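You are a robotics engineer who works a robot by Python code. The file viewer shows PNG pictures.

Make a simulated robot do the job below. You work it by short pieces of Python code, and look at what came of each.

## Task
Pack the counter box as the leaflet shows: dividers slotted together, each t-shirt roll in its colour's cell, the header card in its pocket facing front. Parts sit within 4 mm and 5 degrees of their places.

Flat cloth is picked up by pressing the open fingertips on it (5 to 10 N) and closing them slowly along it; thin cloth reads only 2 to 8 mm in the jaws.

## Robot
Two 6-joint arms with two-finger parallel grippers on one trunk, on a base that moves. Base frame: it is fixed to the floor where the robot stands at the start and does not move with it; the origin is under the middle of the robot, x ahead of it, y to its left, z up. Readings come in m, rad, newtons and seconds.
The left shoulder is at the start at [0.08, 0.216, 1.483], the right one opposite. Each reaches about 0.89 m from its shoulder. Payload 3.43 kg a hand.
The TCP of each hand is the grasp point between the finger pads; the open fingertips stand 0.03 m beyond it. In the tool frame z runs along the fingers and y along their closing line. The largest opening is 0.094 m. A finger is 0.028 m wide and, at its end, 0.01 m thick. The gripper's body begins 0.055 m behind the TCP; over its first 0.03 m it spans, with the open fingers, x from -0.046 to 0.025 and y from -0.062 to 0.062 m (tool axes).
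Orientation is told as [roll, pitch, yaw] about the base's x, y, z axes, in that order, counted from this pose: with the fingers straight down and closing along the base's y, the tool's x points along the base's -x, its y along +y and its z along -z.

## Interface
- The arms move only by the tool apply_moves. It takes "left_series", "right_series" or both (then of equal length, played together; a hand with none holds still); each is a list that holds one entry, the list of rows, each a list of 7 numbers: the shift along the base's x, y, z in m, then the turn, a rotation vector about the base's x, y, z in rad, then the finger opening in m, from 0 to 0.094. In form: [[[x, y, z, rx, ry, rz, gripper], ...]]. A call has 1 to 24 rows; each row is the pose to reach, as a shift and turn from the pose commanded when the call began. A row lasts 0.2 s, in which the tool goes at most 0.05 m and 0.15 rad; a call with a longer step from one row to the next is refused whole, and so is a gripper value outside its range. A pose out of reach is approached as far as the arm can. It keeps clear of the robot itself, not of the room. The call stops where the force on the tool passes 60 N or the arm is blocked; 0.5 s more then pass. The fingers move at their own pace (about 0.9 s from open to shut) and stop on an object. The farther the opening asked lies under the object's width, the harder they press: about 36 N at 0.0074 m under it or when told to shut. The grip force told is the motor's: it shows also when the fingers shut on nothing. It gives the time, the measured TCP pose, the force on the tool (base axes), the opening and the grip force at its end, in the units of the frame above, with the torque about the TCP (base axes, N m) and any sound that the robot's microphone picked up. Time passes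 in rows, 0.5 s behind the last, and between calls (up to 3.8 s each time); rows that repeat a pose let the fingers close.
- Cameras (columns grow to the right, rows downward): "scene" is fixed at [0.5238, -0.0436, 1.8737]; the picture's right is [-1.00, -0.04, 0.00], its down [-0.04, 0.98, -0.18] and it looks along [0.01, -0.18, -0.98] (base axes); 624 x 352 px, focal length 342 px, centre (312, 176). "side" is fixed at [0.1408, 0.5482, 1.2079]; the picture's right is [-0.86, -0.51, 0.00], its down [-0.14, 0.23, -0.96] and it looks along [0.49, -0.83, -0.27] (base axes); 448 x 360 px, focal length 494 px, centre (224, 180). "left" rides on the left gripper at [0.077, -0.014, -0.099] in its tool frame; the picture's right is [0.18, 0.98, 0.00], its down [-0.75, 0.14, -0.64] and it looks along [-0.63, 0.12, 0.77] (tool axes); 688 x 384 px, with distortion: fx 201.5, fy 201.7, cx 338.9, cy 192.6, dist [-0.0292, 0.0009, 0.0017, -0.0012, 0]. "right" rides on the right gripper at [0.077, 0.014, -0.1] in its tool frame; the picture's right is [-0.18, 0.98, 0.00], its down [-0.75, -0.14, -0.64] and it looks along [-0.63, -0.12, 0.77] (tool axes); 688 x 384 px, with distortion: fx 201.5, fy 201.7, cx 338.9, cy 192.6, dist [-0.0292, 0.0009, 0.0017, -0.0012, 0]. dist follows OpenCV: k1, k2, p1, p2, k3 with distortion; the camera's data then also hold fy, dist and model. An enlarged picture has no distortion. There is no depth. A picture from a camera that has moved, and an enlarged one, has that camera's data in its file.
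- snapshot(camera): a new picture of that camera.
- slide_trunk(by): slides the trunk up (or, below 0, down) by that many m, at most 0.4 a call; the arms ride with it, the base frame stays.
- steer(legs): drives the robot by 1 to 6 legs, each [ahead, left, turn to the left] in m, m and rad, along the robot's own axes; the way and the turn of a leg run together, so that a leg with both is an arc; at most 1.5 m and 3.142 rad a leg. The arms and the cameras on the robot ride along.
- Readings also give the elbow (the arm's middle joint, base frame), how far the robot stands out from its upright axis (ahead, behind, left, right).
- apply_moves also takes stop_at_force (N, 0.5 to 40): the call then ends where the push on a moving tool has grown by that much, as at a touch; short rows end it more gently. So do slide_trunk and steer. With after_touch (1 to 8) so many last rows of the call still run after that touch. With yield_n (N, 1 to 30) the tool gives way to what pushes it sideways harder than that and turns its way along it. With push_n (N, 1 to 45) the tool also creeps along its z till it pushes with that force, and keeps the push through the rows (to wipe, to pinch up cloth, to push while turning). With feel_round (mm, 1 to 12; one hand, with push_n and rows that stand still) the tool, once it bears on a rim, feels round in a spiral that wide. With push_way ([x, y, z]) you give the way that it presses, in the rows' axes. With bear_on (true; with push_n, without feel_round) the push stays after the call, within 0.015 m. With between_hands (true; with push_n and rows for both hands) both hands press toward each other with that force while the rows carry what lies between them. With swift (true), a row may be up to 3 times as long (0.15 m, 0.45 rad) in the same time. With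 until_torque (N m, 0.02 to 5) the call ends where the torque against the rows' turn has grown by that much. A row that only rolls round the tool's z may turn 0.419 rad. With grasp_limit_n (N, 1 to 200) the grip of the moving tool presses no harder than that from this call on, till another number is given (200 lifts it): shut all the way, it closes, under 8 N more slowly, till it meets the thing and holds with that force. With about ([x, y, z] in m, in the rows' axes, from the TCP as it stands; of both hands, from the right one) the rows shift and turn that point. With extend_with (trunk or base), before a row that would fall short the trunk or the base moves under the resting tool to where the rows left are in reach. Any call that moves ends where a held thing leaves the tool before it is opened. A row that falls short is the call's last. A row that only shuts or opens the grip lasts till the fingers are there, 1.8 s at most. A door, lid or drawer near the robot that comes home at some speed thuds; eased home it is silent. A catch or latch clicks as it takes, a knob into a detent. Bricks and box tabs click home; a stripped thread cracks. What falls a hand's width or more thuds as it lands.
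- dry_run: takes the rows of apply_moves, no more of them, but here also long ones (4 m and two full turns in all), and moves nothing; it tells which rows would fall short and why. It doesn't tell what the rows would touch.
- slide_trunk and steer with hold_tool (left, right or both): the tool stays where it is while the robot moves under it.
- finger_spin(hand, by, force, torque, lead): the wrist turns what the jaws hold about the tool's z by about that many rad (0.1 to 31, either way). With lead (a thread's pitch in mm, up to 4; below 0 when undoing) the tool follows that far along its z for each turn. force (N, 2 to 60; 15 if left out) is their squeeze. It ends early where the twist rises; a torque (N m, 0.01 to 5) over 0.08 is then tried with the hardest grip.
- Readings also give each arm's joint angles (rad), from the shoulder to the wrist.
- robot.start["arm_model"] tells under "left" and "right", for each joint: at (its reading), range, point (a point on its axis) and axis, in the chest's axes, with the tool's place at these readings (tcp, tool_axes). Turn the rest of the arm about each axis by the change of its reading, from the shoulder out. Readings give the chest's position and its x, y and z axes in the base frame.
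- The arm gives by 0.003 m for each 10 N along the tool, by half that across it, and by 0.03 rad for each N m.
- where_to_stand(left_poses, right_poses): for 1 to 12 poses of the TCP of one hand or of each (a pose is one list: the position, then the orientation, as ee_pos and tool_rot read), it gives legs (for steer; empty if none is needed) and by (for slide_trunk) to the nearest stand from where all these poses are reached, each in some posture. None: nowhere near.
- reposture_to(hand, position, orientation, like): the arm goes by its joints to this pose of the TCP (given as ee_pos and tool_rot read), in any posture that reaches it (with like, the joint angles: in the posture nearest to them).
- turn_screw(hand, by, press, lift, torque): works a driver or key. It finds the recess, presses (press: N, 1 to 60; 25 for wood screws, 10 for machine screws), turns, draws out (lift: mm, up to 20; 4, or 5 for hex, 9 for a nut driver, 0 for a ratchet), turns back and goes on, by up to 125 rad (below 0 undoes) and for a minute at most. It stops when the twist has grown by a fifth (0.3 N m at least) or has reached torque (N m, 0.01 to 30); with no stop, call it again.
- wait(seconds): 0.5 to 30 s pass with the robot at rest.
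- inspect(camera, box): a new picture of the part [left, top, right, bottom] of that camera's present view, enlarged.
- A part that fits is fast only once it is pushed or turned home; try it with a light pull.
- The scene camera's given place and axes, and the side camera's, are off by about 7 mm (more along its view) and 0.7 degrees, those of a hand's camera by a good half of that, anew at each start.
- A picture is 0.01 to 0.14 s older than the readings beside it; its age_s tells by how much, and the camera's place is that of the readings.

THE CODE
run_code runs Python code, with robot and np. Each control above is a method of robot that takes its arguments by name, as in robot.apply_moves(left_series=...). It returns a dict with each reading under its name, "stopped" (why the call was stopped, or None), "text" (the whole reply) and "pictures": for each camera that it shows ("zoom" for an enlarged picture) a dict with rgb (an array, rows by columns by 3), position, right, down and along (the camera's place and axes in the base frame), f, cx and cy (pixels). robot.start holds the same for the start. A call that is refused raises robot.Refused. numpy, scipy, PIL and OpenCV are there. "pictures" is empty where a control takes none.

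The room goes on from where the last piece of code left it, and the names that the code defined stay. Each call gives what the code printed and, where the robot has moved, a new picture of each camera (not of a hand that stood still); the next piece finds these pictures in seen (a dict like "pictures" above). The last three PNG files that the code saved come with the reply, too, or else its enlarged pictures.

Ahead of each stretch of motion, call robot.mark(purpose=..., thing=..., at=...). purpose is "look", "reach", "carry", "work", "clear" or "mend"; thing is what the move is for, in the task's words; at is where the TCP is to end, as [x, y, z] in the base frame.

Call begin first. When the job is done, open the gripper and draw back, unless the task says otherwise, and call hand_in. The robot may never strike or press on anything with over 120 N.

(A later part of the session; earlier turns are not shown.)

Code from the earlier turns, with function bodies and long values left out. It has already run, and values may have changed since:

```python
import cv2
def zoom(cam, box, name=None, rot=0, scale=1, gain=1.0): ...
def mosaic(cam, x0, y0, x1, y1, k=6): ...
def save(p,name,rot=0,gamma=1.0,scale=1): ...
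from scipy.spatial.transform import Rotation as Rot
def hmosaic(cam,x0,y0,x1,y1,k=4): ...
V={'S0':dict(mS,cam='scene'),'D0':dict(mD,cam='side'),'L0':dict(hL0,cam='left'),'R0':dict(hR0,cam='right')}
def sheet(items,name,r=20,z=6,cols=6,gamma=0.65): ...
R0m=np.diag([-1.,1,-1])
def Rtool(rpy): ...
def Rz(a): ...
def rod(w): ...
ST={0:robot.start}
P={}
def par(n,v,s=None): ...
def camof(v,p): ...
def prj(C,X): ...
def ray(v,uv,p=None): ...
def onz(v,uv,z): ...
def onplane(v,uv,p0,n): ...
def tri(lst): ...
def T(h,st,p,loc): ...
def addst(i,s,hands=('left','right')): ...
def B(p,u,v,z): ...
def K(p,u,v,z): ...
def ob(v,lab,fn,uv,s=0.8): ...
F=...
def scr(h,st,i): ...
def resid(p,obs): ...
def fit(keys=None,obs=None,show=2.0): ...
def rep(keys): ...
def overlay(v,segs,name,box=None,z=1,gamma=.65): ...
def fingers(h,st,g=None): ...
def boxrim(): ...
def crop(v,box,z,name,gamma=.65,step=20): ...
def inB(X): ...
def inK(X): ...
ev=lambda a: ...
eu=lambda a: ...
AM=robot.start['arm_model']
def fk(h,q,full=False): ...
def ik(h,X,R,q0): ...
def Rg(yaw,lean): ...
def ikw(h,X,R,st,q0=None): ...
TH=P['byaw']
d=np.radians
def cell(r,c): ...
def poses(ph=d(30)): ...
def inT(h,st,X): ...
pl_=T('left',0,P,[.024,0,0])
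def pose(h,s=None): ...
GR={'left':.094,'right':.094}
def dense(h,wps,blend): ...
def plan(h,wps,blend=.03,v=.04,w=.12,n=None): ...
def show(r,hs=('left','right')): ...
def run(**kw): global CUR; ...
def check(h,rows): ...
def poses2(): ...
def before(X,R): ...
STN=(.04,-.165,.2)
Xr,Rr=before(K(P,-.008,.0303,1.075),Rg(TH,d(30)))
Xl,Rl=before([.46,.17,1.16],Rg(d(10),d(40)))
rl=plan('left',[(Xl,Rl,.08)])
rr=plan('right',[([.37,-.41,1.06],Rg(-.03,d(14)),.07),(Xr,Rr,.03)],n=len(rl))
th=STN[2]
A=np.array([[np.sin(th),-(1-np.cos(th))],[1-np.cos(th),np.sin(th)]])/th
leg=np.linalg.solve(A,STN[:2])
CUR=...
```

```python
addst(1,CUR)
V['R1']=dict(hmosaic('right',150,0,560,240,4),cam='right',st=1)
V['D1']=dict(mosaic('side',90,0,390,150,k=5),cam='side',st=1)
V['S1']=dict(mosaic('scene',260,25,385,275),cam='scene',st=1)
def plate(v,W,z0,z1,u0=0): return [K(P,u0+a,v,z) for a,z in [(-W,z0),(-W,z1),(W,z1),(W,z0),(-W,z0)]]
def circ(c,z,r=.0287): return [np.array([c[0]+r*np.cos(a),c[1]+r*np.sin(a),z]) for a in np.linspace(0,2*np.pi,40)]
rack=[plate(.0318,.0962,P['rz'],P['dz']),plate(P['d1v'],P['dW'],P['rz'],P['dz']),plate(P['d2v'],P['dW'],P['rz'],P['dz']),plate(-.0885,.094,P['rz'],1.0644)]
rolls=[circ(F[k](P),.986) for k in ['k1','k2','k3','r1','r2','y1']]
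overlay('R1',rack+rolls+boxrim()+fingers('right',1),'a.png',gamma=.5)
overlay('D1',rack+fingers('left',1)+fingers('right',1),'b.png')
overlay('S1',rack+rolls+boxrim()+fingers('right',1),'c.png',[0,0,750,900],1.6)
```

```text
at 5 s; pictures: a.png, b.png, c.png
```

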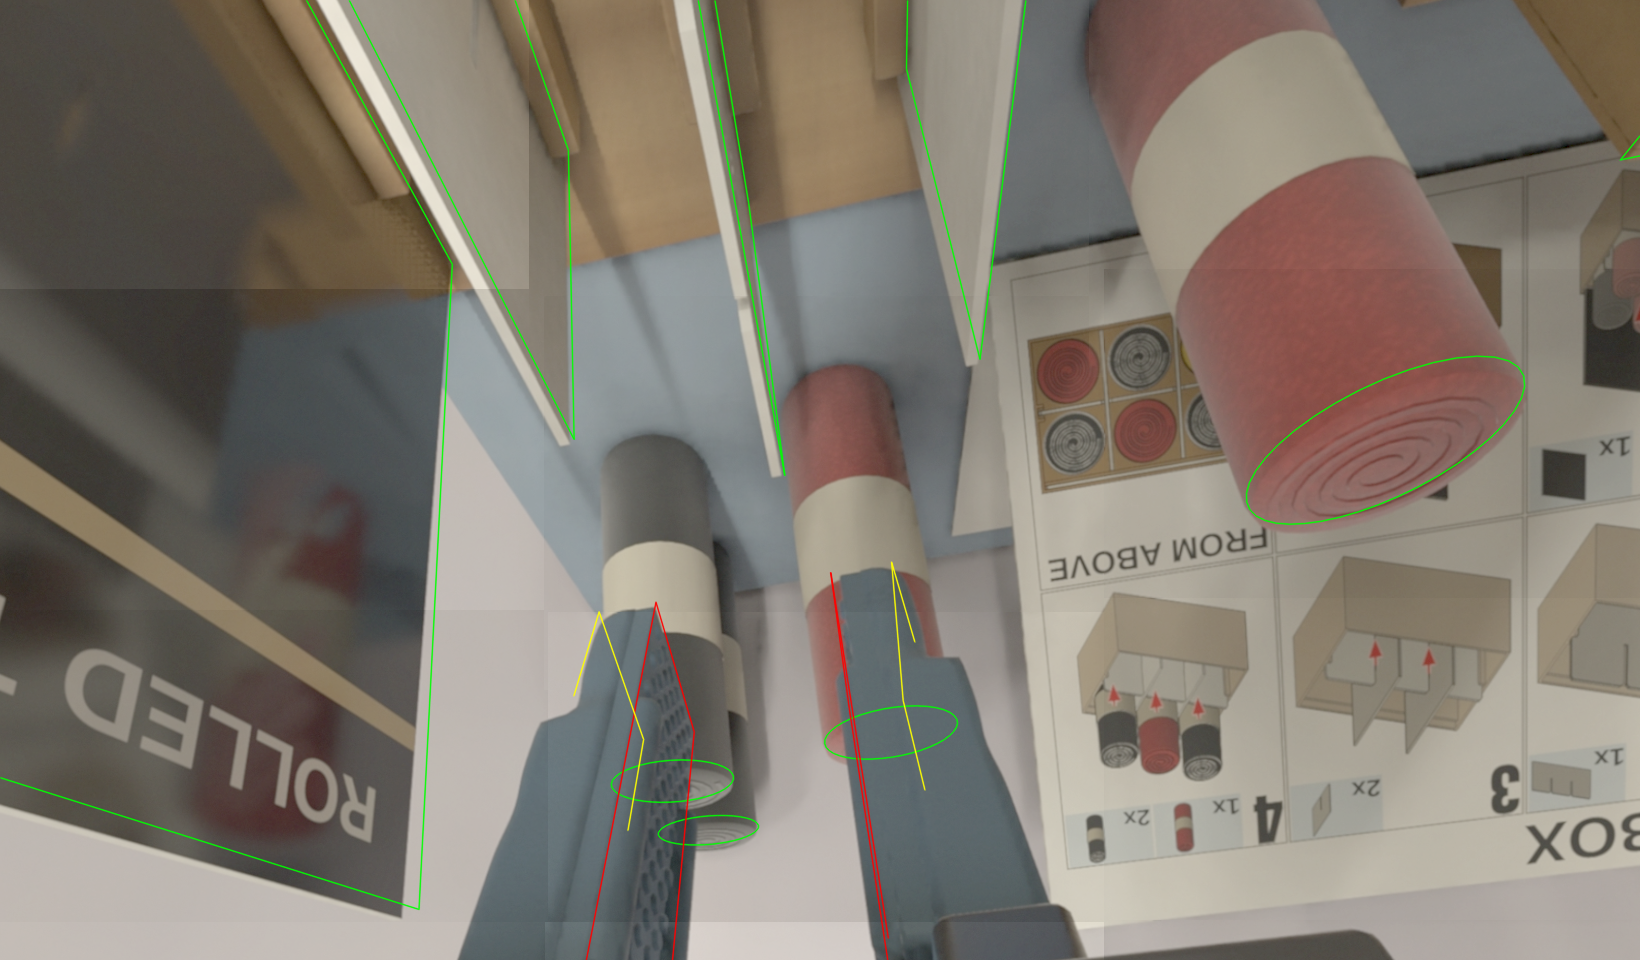

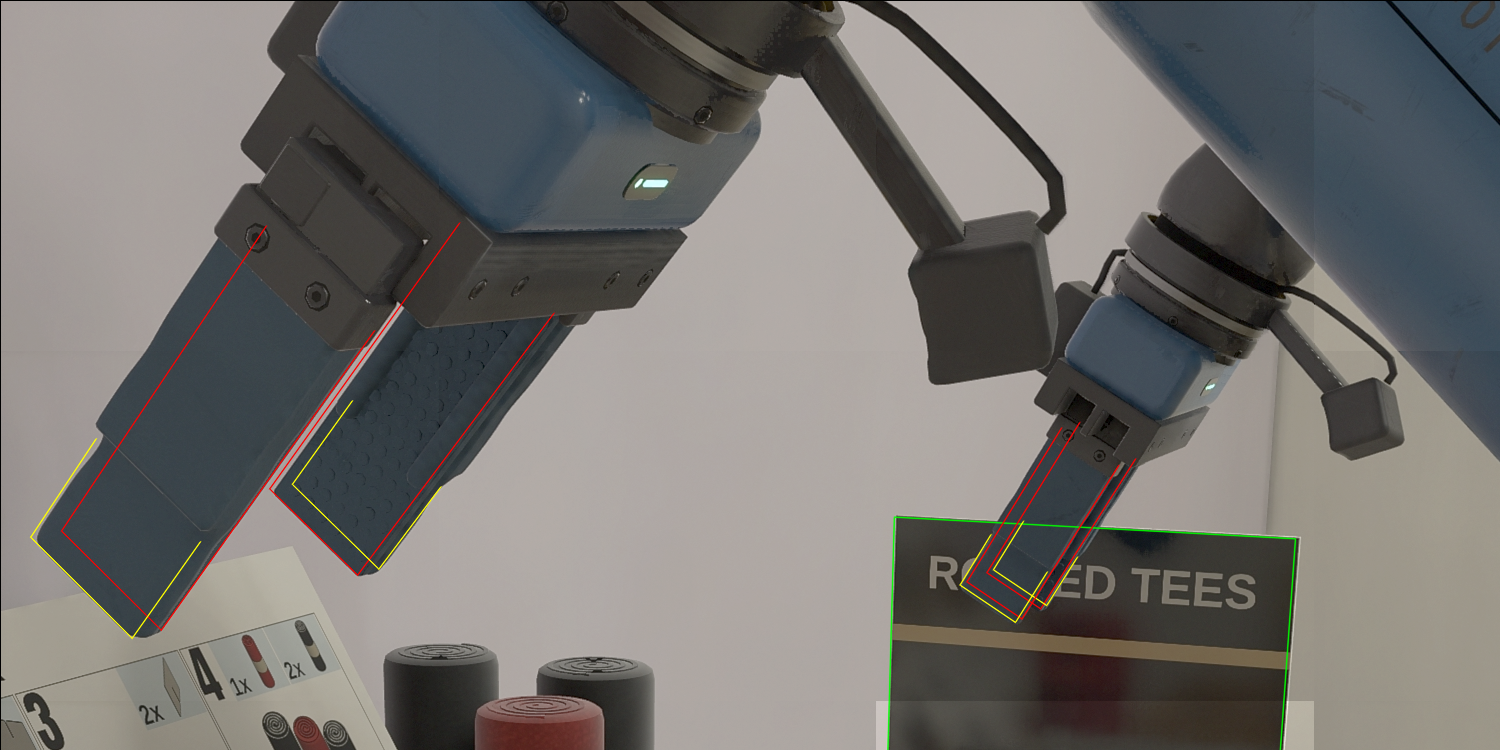

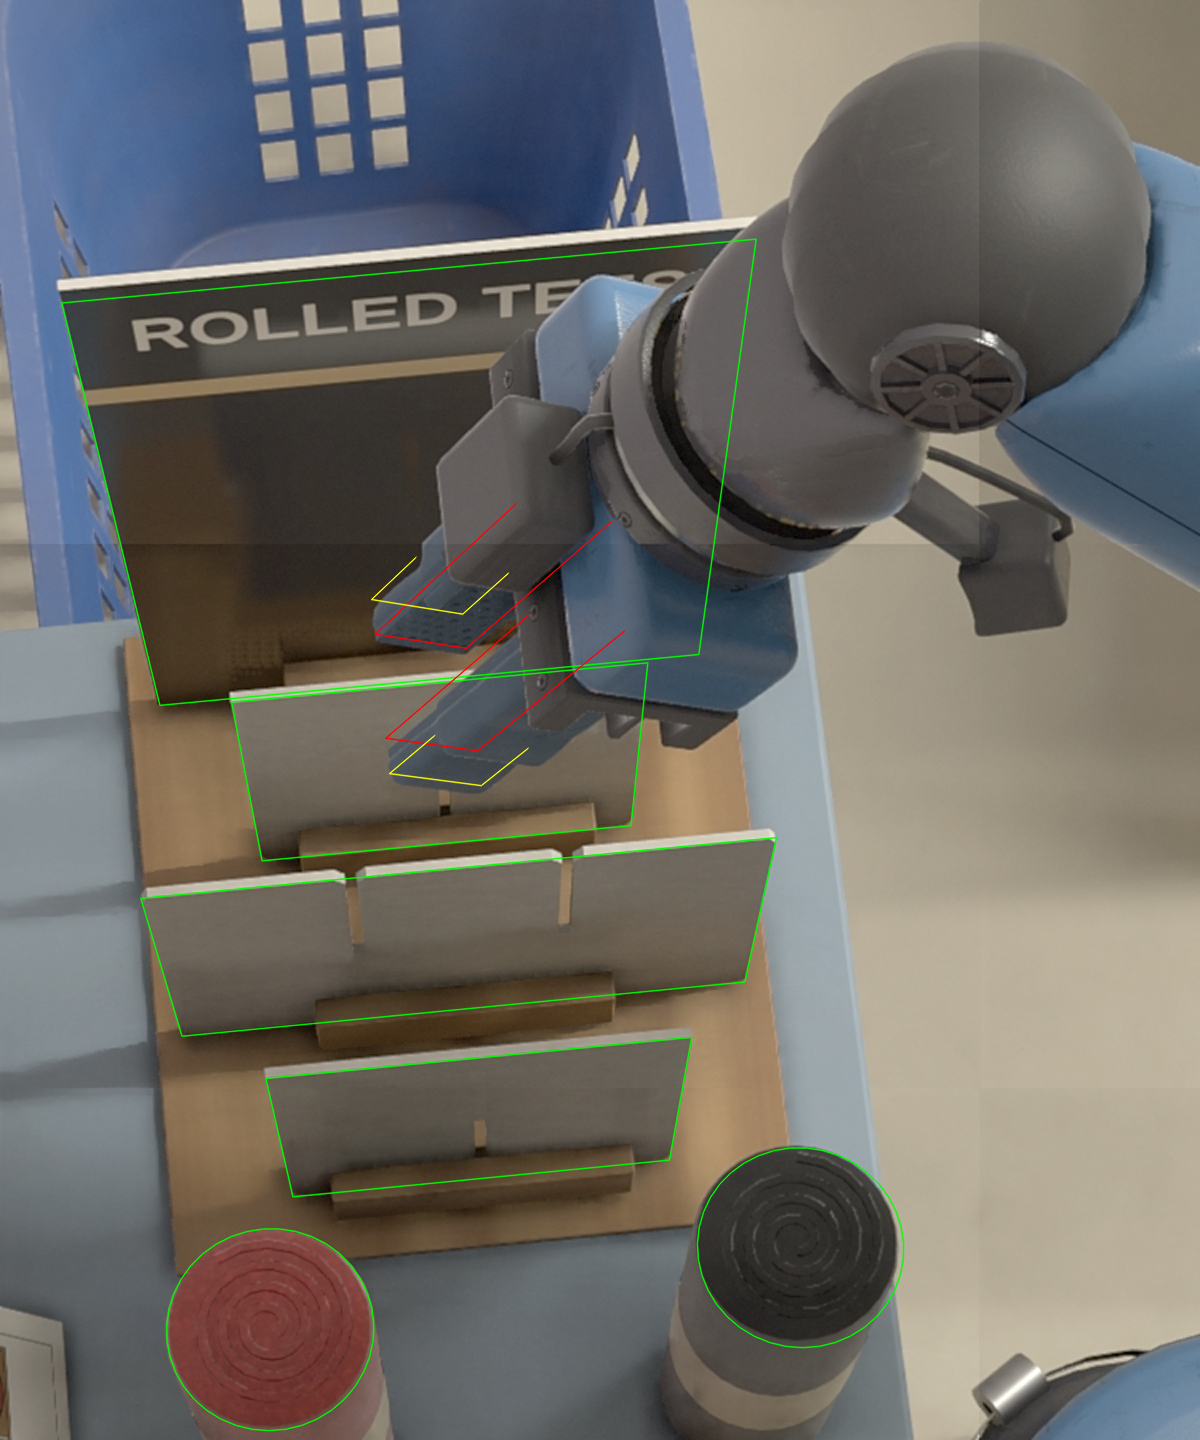

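```python
o3=[('S1','s0',(508/1.6,379/1.6)),('S1','s2',(534/1.6,612/1.6)),('S1','s3',(542/1.6,681/1.6)),
('D1','Ls3',(478,289)),('D1','Ls2',(520,286)),('D1','Ls1',(612,280)),('D1','Ls0',(645,278)),('D1','Lf',(257,238)),('D1','Lf',(317,296)),('D1','Rf',(1068,435)),('D1','Rf',(1099,455)),
('R1','d1B',(980,362)),('R1','d2B',(571,443)),('R1','bBR',(1621,160)),('R1','cB',(403,911)),('R1','dlB',(783,475)),('D1','cB',(895,517)),('D1','cF',(1297,538))]
sheet(o3,'a.png')
print('cam box',[inT('left',1,onplane('D1',q,T('left',1,P,[0,-.002,0]),Rtool(CUR['left_tool_rot'])[:,1])) for q in [(930,383),(1045,367),(908,265),(1030,212)]])
print('cam box z',[(onplane('D1',q,T('left',1,P,[0,-.002,0]),Rtool(CUR['left_tool_rot'])[:,1])-CUR['left_ee_pos']).round(3) for q in [(930,383),(1045,367),(908,265),(1030,212)]])
print('cam box z R',[(onplane('D1',q,T('right',1,P,[0,.028,0]),Rtool(CUR['right_tool_rot'])[:,1])-CUR['right_ee_pos']).round(3) for q in [(1352,459),(1403,441),(1322,398),(1380,380)]])
```

```text
cam box [array([ 90.3,  -2. , -96.9]), array([ 104.3,   -2. , -113.2]), array([  73.2,   -2. , -109.8]), array([  84.1,   -2. , -131.2])]
cam box z [array([-0.129, -0.024,  0.016]), array([-0.15 , -0.028,  0.02 ]), array([-0.124, -0.024,  0.037]), array([-0.146, -0.027,  0.046])]
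cam box z R [array([-0.13,  0.01,  0.04]), array([-0.149,  0.007,  0.047]), array([-0.118,  0.011,  0.062]), array([-0.138,  0.009,  0.07 ])]
at 5 s; pictures: a.png
```

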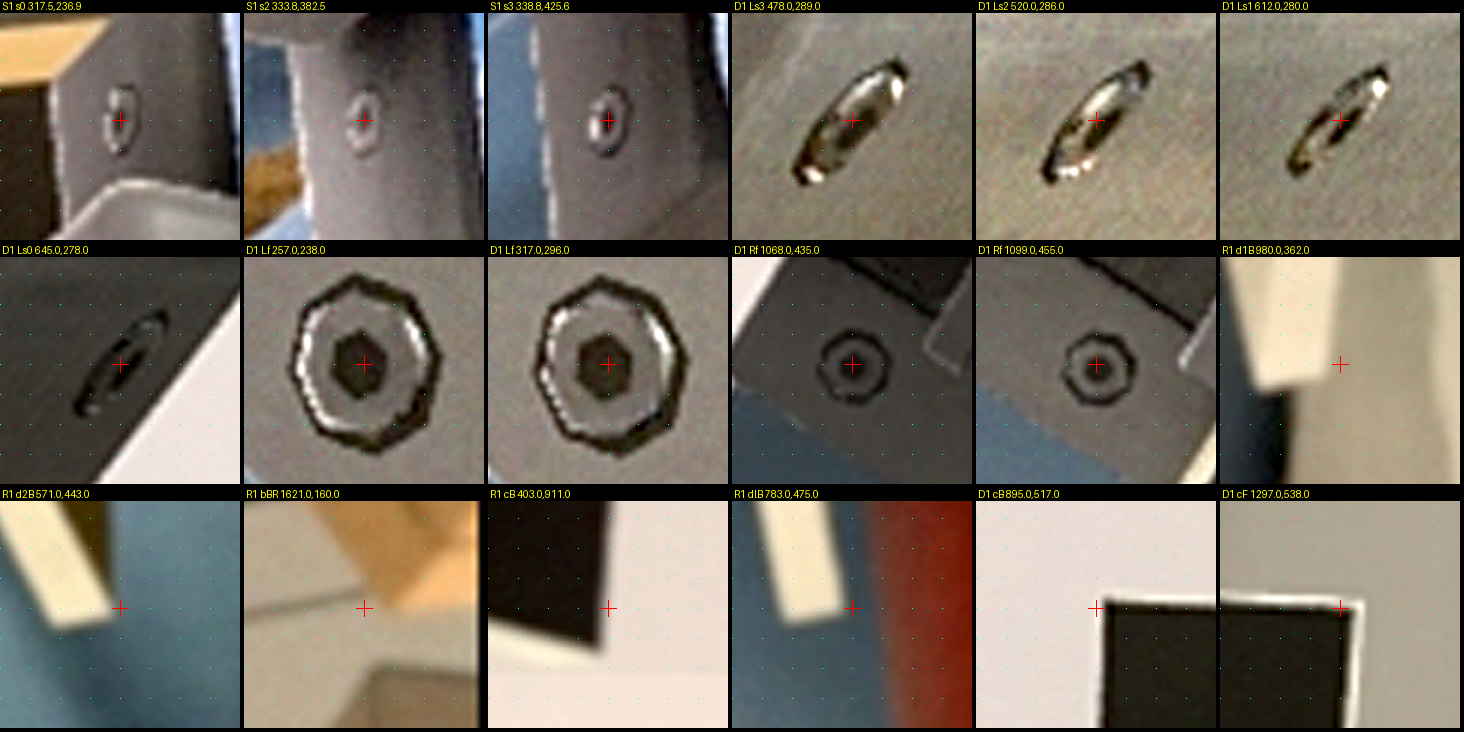

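```python
def scrb(h,st,i): return lambda p:T(h,st,p,[-p['sx'],[-p['sy1'],-p['sy2'],p['sy2'],p['sy1']][i],p['sz']])
def fscr(h,st,sx,sy=1): return lambda p:T(h,st,p,[sx*p['fsx'],sy*(p['fsy']-.04705+ST[st][h+'_finger_gap']/2),p['fsz']])
for i,uv in [(0,(317.5,236.9)),(2,(333.6,382.8)),(3,(338.9,425.8))]: ob('S1',f'sb{i}',scrb('right',1,i),uv)
for i,uv in [(3,(478.2,289.8)),(2,(520.7,286.8)),(1,(612.3,280.5)),(0,(645.7,278.2))]: ob('D1',f's{i}',scr('left',1,i),uv,1)
ob('D1','Lf',fscr('left',1,-1),(256.3,238)); ob('D1','Lf',fscr('left',1,1),(316.4,296.4))
ob('D1','Rf',fscr('right',1,-1),(1068.2,435.6)); ob('D1','Rf',fscr('right',1,1),(1099.3,455.7))
for n,v in dict(cu=0,cv=-.0905,cW=.094,cz=1.065,lu=0,lv=.0318).items(): par(n,v)
F['cB']=lambda p:K(p,p['cu']+p['cW'],p['cv'],p['cz']); F['cF']=lambda p:K(p,p['cu']-p['cW'],p['cv'],p['cz'])
for k,uv in [('d1B',(977.3,364.3)),('d2B',(570,444.3)),('bBR',(1624,161.3)),('cB',(401.7,918.3))]: ob('R1',k,F[k],uv)
ob('D1','cB',F['cB'],(896.2,515.5)); ob('D1','cF',F['cF'],(1299.3,537.8)); ob('S0','cF',F['cF'],(1013.3,81.7)); ob('S0','cB',F['cB'],(576.5,121.8))
par('lW',.094)
F['lB']=lambda p:K(p,p['lu']+p['lW'],p['lv'],p['dz']); F['lF']=lambda p:K(p,p['lu']-p['lW'],p['lv'],p['dz'])
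ob('R1','lB',F['lB'],(782,476)); ob('S0','lB',F['lB'],(632,501.5)); ob('S0','lF',F['lF'],(1021,464)); ob('D0','lF',F['lF'],(974,683),1.5)
fit(); rep([k for k in P if '_e' not in k]); rep([k for k in P if '_e' in k])
```

```text
it 3 rms 0.59
   R0 bFR [-0.4  1.8]
scene0=2.9±1.4; scene1=4.4±1.5; scene2=-2.0±1.4; scene3=9.0±1.6; scene4=2.5±1.6; scene5=7.5±1.0; scenef=0.2±1.0; side0=0.8±0.7; side1=3.6±0.5; side2=-13.0±1.3; side3=-3.1±0.6; side4=-7.3±0.9; side5=-6.0±1.0; sidef=-0.4±0.9; left0=-1.1±0.1; left1=2.7±0.3; left2=4.9±0.3; left3=5.0±1.3; left4=0.4±1.1; left5=1.0±0.9; leftf=-0.4±0.9; right0=-1.0±0.1; right1=-1.4±0.3; right2=7.6±0.3; right3=-0.9±1.5; right4=-1.6±1.4; right5=0.2±1.0; rightf=0.7±0.9; bx=484.1±0.4; by=-81.9±0.3; byaw=138.1±1.1; bW=70.8±0.1; bL=100.6±0.2; bz=921.1±0.4; nW=83.4±0.2; nL=113.1±0.2; nz=826.0±0.6; tz=808.0±1000.0; rx=549.4±0.4; ry=-431.8±0.6; ryaw=136.7±1.4; rW=104.7±0.3; rL=114.8±0.3; rz=804.6±0.6; dz=935.3±0.5; dW=63.9±0.2; d1u=-0.0±0.0; d1v=91.9±0.4; d2u=0.1±0.2; d2v=-28.4±0.4; rollz=990.6±0.5; sx=24.6±0.2; sy1=39.4±0.1; sy2=21.6±0.1; sz=-64.1±0.3; fsx=7.5±0.1; fsy=63.4±0.5; fsz=-48.5±0.3; k1x=444.3±0.5; k1y=-272.4±0.6; k2x=784.4±1.0; k2y=-444.0±1.0; k3x=870.7±1.1; k3y=-433.4±1.0; r1x=591.0±0.7; r1y=-243.9±0.9; r2x=750.0±0.9; r2y=-345.1±0.9; y1x=467.0±0.6; y1y=103.1±0.7; cu=0.2±0.3; cv=-93.1±0.5; cW=94.9±0.2; cz=1065.1±0.4; lu=0.2±0.3; lv=31.8±0.4; lW=94.5±0.2
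left0_e0=-0.0±0.2; left0_e1=-0.2±0.3; left0_e2=0.7±0.2; left0_e3=0.0±0.6; left0_e4=0.2±0.7; left0_e5=0.1±0.7; right0_e0=-0.2±0.2; right0_e1=-0.2±0.3; right0_e2=0.2±0.2; right0_e3=0.3±0.7; right0_e4=-0.2±0.7; right0_e5=0.1±0.7; left1_e0=0.0±0.3; left1_e1=0.1±0.3; left1_e2=-0.1±0.2; left1_e3=-0.1±0.7; left1_e4=-0.0±0.7; left1_e5=-0.1±0.7; right1_e0=0.2±0.2; right1_e1=0.3±0.3; right1_e2=-0.7±0.2; right1_e3=-0.4±0.6; right1_e4=-0.1±0.7; right1_e5=-0.3±0.7
at 5 s; pictures: none, as the robot has not moved
```

```python
TH=0.1377
Xg=K(P,P['lu']-.0085,P['lv']-.0015,P['dz']+.012)
robot.mark(purpose='reach',thing='long divider',at=Xg.round(4).tolist())
rows=plan('right',[(Xg,Rg(TH,d(30)),.02)],v=.035)
run(right=rows); print(inK(pose('right')[0]))
addst(2,CUR,('right',))
def snap(name,cam,box,st):
    p=robot.inspect(camera=cam,box=box)['pictures']['zoom']; V[name]=dict(p,cam=cam,st=st); return V[name]
snap('R2','right',[270,110,410,240],2)
rack=[plate(P['lv'],.0965,P['rz'],P['dz']),plate(P['d1v'],P['dW'],P['rz'],P['dz']),plate(P['d2v'],P['dW'],P['rz'],P['dz'])]
overlay('R2',rack+fingers('right',2),'a.png',z=2)
```

```text
t 6.8 stopped: None
right [0.5375, -0.4015, 0.9483] [0.0, -0.528, 0.139] F [-0.2, 0.4, 0.1] M [0.05, -0.01, -0.02] gap 0.0198 0.0 q [0.393, -0.213, 0.0, 1.913, 0.178, -1.201, -0.354]
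right joints allow a turn about the tool's z of: [3.316, -2.618] | trunk travel left (down, up): [-0.814, 0.026] | robot x, y, heading: [0.039, -0.1646, 0.204] | chest position: [0.0408, -0.1657, 1.4824]
[ -7.7  31.6 948.3]
at 7 s; pictures: scene, right, side, a.png
```

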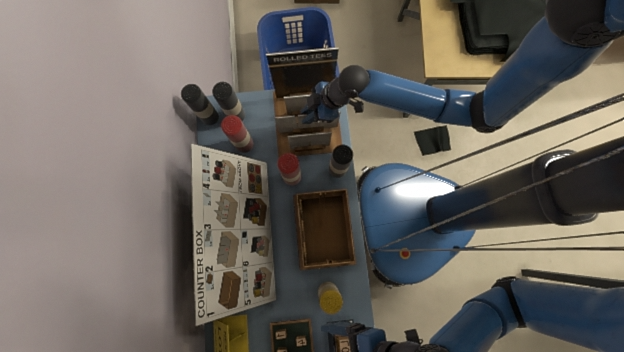

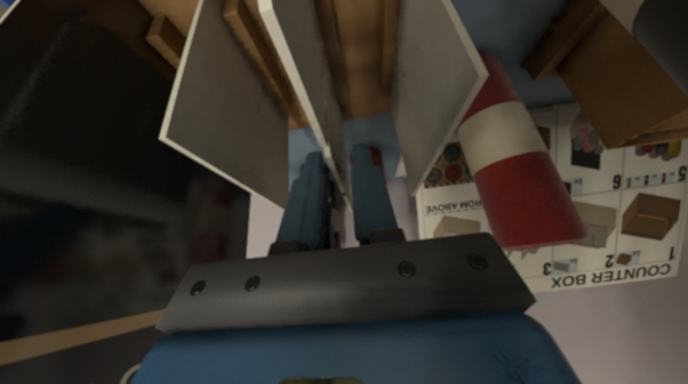

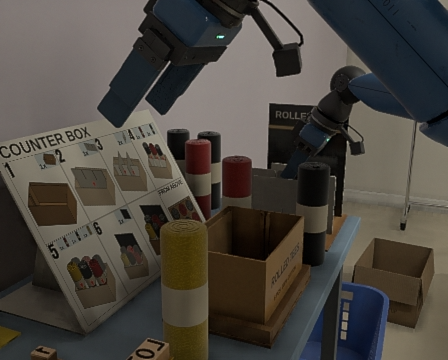

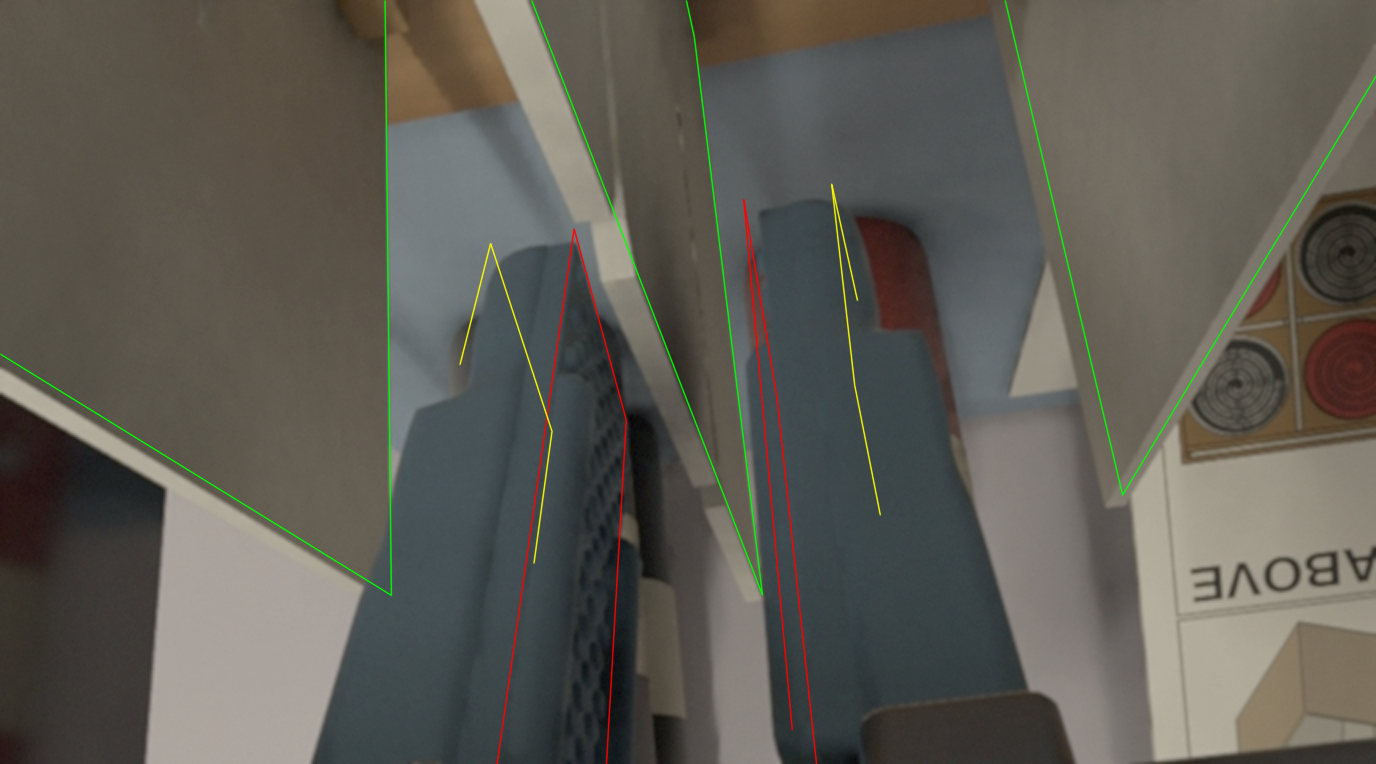

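```python
def rowto(h,X,R,g):
    X0,Rc=pose(h); return np.r_[np.array(X)-X0,Rot.from_matrix(R@Rc.T).as_rotvec(),g]
Xg=K(P,P['lu']-.0085,P['lv']-.0015-.0005,P['dz']+.0115)
r1_=rowto('right',Xg,Rg(TH,d(30)),.012); r2_=r1_.copy(); r2_[6]=0
run(right=[r1_,r2_]); print(inK(pose('right')[0]))
addst(3,CUR,('right',)); snap('R3','right',[270,110,410,240],3)
overlay('R3',rack,'a.png',z=2)
```

```text
t 7.7 stopped: None
right [0.5361, -0.403, 0.9472] [0.002, -0.519, 0.137] F [-0.9, -0.5, 0.1] M [-0.01, -0.02, -0.02] gap 0.0015 36.3 q [0.4, -0.211, 0.0, 1.911, 0.178, -1.21, -0.36]
right joints allow a turn about the tool's z of: [3.316, -2.618] | trunk travel left (down, up): [-0.814, 0.026] | robot x, y, heading: [0.039, -0.1646, 0.204] | chest position: [0.0409, -0.1659, 1.4824]
[ -9.3  30.3 947.2]
at 8 s; pictures: scene, right, side, a.png
```

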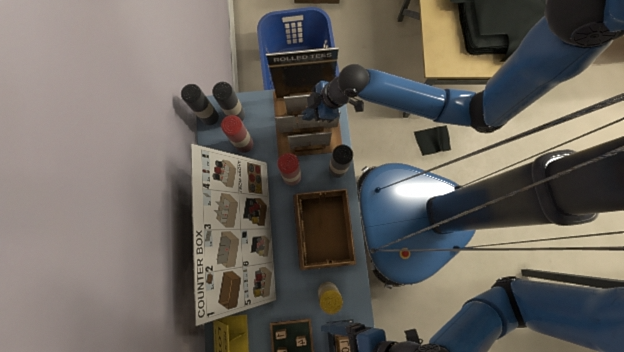

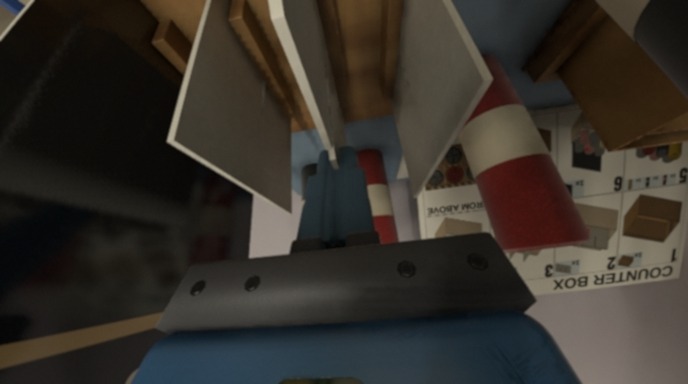

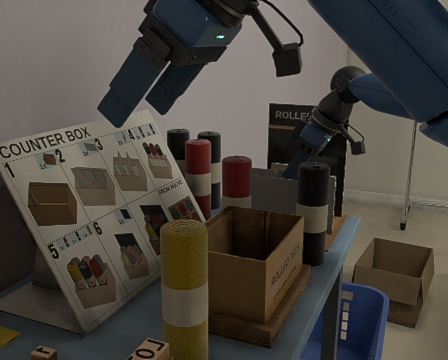

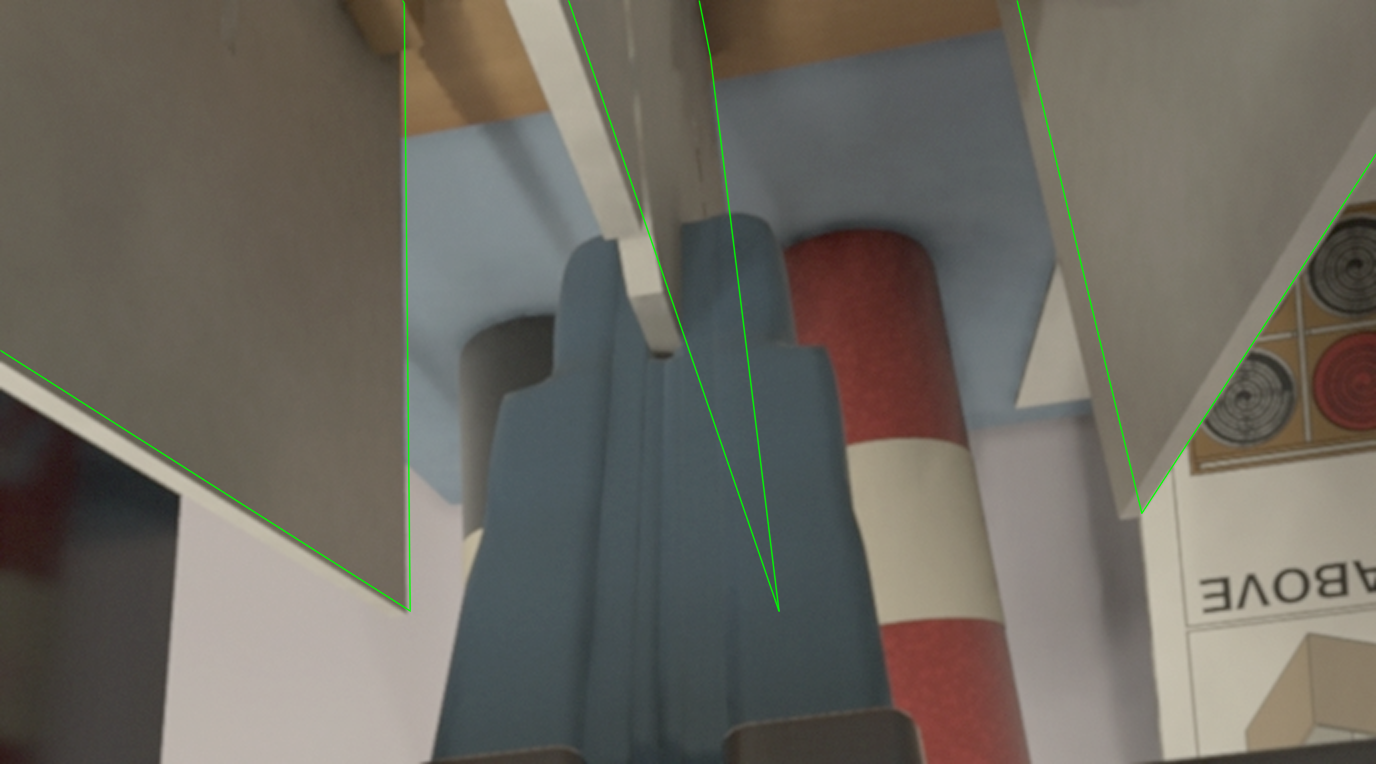

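```python
HOLD={}
def sethold(h,Xo,Ro):
    X,R=pose(h); HOLD[h]=(Ro.T@(X-Xo),Ro.T@R)
def toolfor(h,Xo,Ro): return np.array(Xo)+Ro@HOLD[h][0],Ro@HOLD[h][1]
def objof(h,X=None,R=None):
    if X is None: X,R=pose(h)
    Ro=R@HOLD[h][1].T; return X-Ro@HOLD[h][0],Ro
def wp(h,Xo,yaw,g=None): return toolfor(h,Xo,Rz(yaw))+(g,)
def trace(h,rows):
    X0,Rc=pose(h); return [objof(h,X0+r[:3],rod(r[3:6])@Rc) for r in rows]
def rollgap(Xo,Ro,W,ks):
    e=np.array([Xo+Ro[:,0]*s for s in np.linspace(-W,W,30)])
    return min(np.linalg.norm(e[:,:2]-F[k](P)[:2],axis=1).min()-.0287 for k in ks)
sethold('right',K(P,P['lu'],P['lv']-.0015,P['rz']),Rz(TH))
US=-.00335
W=[wp('right',K(P,0,.0303,.955),TH),wp('right',B(P,.008,-.285,.958),TH+d(90)),wp('right',B(P,US,0,.958),TH+d(90)),wp('right',B(P,US,0,.929),TH+d(90))]
rows=plan('right',W,blend=[.008,.02,.02],v=.047,w=.145)
print(len(rows))
for Xo,Ro in trace('right',rows): print(inB(Xo),round(np.degrees(np.arctan2(Ro[1,0],Ro[0,0])-TH)),round(rollgap(Xo,Ro,.0965,['k1','r1'])*1e3))
```

```text
23
[  16.7 -325.3  819.5] 0 113
[  16.7 -325.3  849.4] 0 113
[  16.6 -325.3  894.2] 0 113
[  16.6 -325.3  939.1] 0 113
[  16.6 -322.   953.4] 6 110
[  16.4 -318.   955.1] 14 93
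[  16.1 -314.1  955.7] 22 76
[  15.6 -310.2  956. ] 30 59
[  14.9 -306.4  956.3] 38 43
[  14.1 -302.7  956.5] 46 29
[  13.2 -298.9  956.8] 54 19
[  12.1 -294.9  957.1] 62 15
[  11.  -290.3  957.3] 70 18
[   9.7 -284.8  957.6] 78 27
[   8.3 -277.   957.9] 86 39
[   6.5 -246.1  958. ] 90 44
[   4.7 -201.3  958. ] 90 42
[   2.9 -156.5  958. ] 90 40
[   1.1 -111.7  958. ] 90 38
[-7.00e-01 -6.70e+01  9.58e+02] 90 39
[ -2.5 -22.2 958. ] 90 62
[ -3.3  -0.  943.9] 90 78
[ -3.4   0.  929. ] 90 78
at 8 s; pictures: none, as the robot has not moved
```

```python
check('right',rows)
robot.mark(purpose='carry',thing='long divider',at=wp('right',B(P,US,0,.8076),TH+d(90))[0].round(4).tolist())
run(right=rows); Xo,Ro=objof('right'); print(inB(Xo),Rot.from_matrix(Rz(-TH-d(90))@Ro).as_rotvec().round(4))
addst(4,CUR,('right',))
V['D4']=dict(mosaic('side',190,110,320,280,k=6),cam='side',st=4)
V['S4']=dict(mosaic('scene',285,170,365,290),cam='scene',st=4)
V['R4']=dict(hmosaic('right',200,0,470,200,4),cam='right',st=4)
def held(h,W,H,ch=(.0025,.005)):
    Xo,Ro=objof(h); o=[]
    for y,c in ((.0015,(0,255,0)),(-.0015,(255,0,255))):
        o.append(([Xo+Ro@np.array([a,y,z]) for a,z in [(-W+ch[0],0),(-W,ch[1]),(-W,H),(W,H),(W,ch[1]),(W-ch[0],0),(-W+ch[0],0)]],c))
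    return o
hd=held('right',.0965,.1305)
overlay('D4',hd[:1],'a.png',z=1.5); overlay('S4',hd[1:],'b.png',z=2); overlay('R4',hd[:1]+boxrim(),'c.png',z=1.3,gamma=.5)
```

```text
right 23 rows; min margin (-0.23, 5) | dry: right hand would fall short: row 12, 13, 14, 15, 16, 17, 18, 19 (row 12: joint 5 at its end (1 is at the shoulder); short by 0.003 m and 0.14 rad; another posture of the arm reaches the last pose; with extend_with the robot looks for a place from which the rows are in reach)
t 10.5 stopped: None
right [0.5328, -0.383, 1.0965] [-0.005, -0.521, 1.088] F [-0.7, 0.3, -0.5] M [-0.02, 0.02, -0.02] gap 0.0015 36.2 q [0.527, 0.065, 0.0, 2.112, 0.574, -2.009, -1.122]
right hand out of reach, approached as far as the arm can: row 12 (row 12: joint 5 at its end (1 is at the shoulder); short by 0.003 m and 0.14 rad) | right joints allow a turn about the tool's z of: [4.014, -1.745] | trunk travel left (down, up): [-0.814, 0.026] | robot x, y, heading: [0.0391, -0.1646, 0.204] | chest position: [0.0411, -0.1658, 1.4824]
[  13.2 -297.6  953.9] [-0.0065 -0.     -0.6233]
at 10 s; pictures: scene, right, side, a.png, b.png, c.png
```

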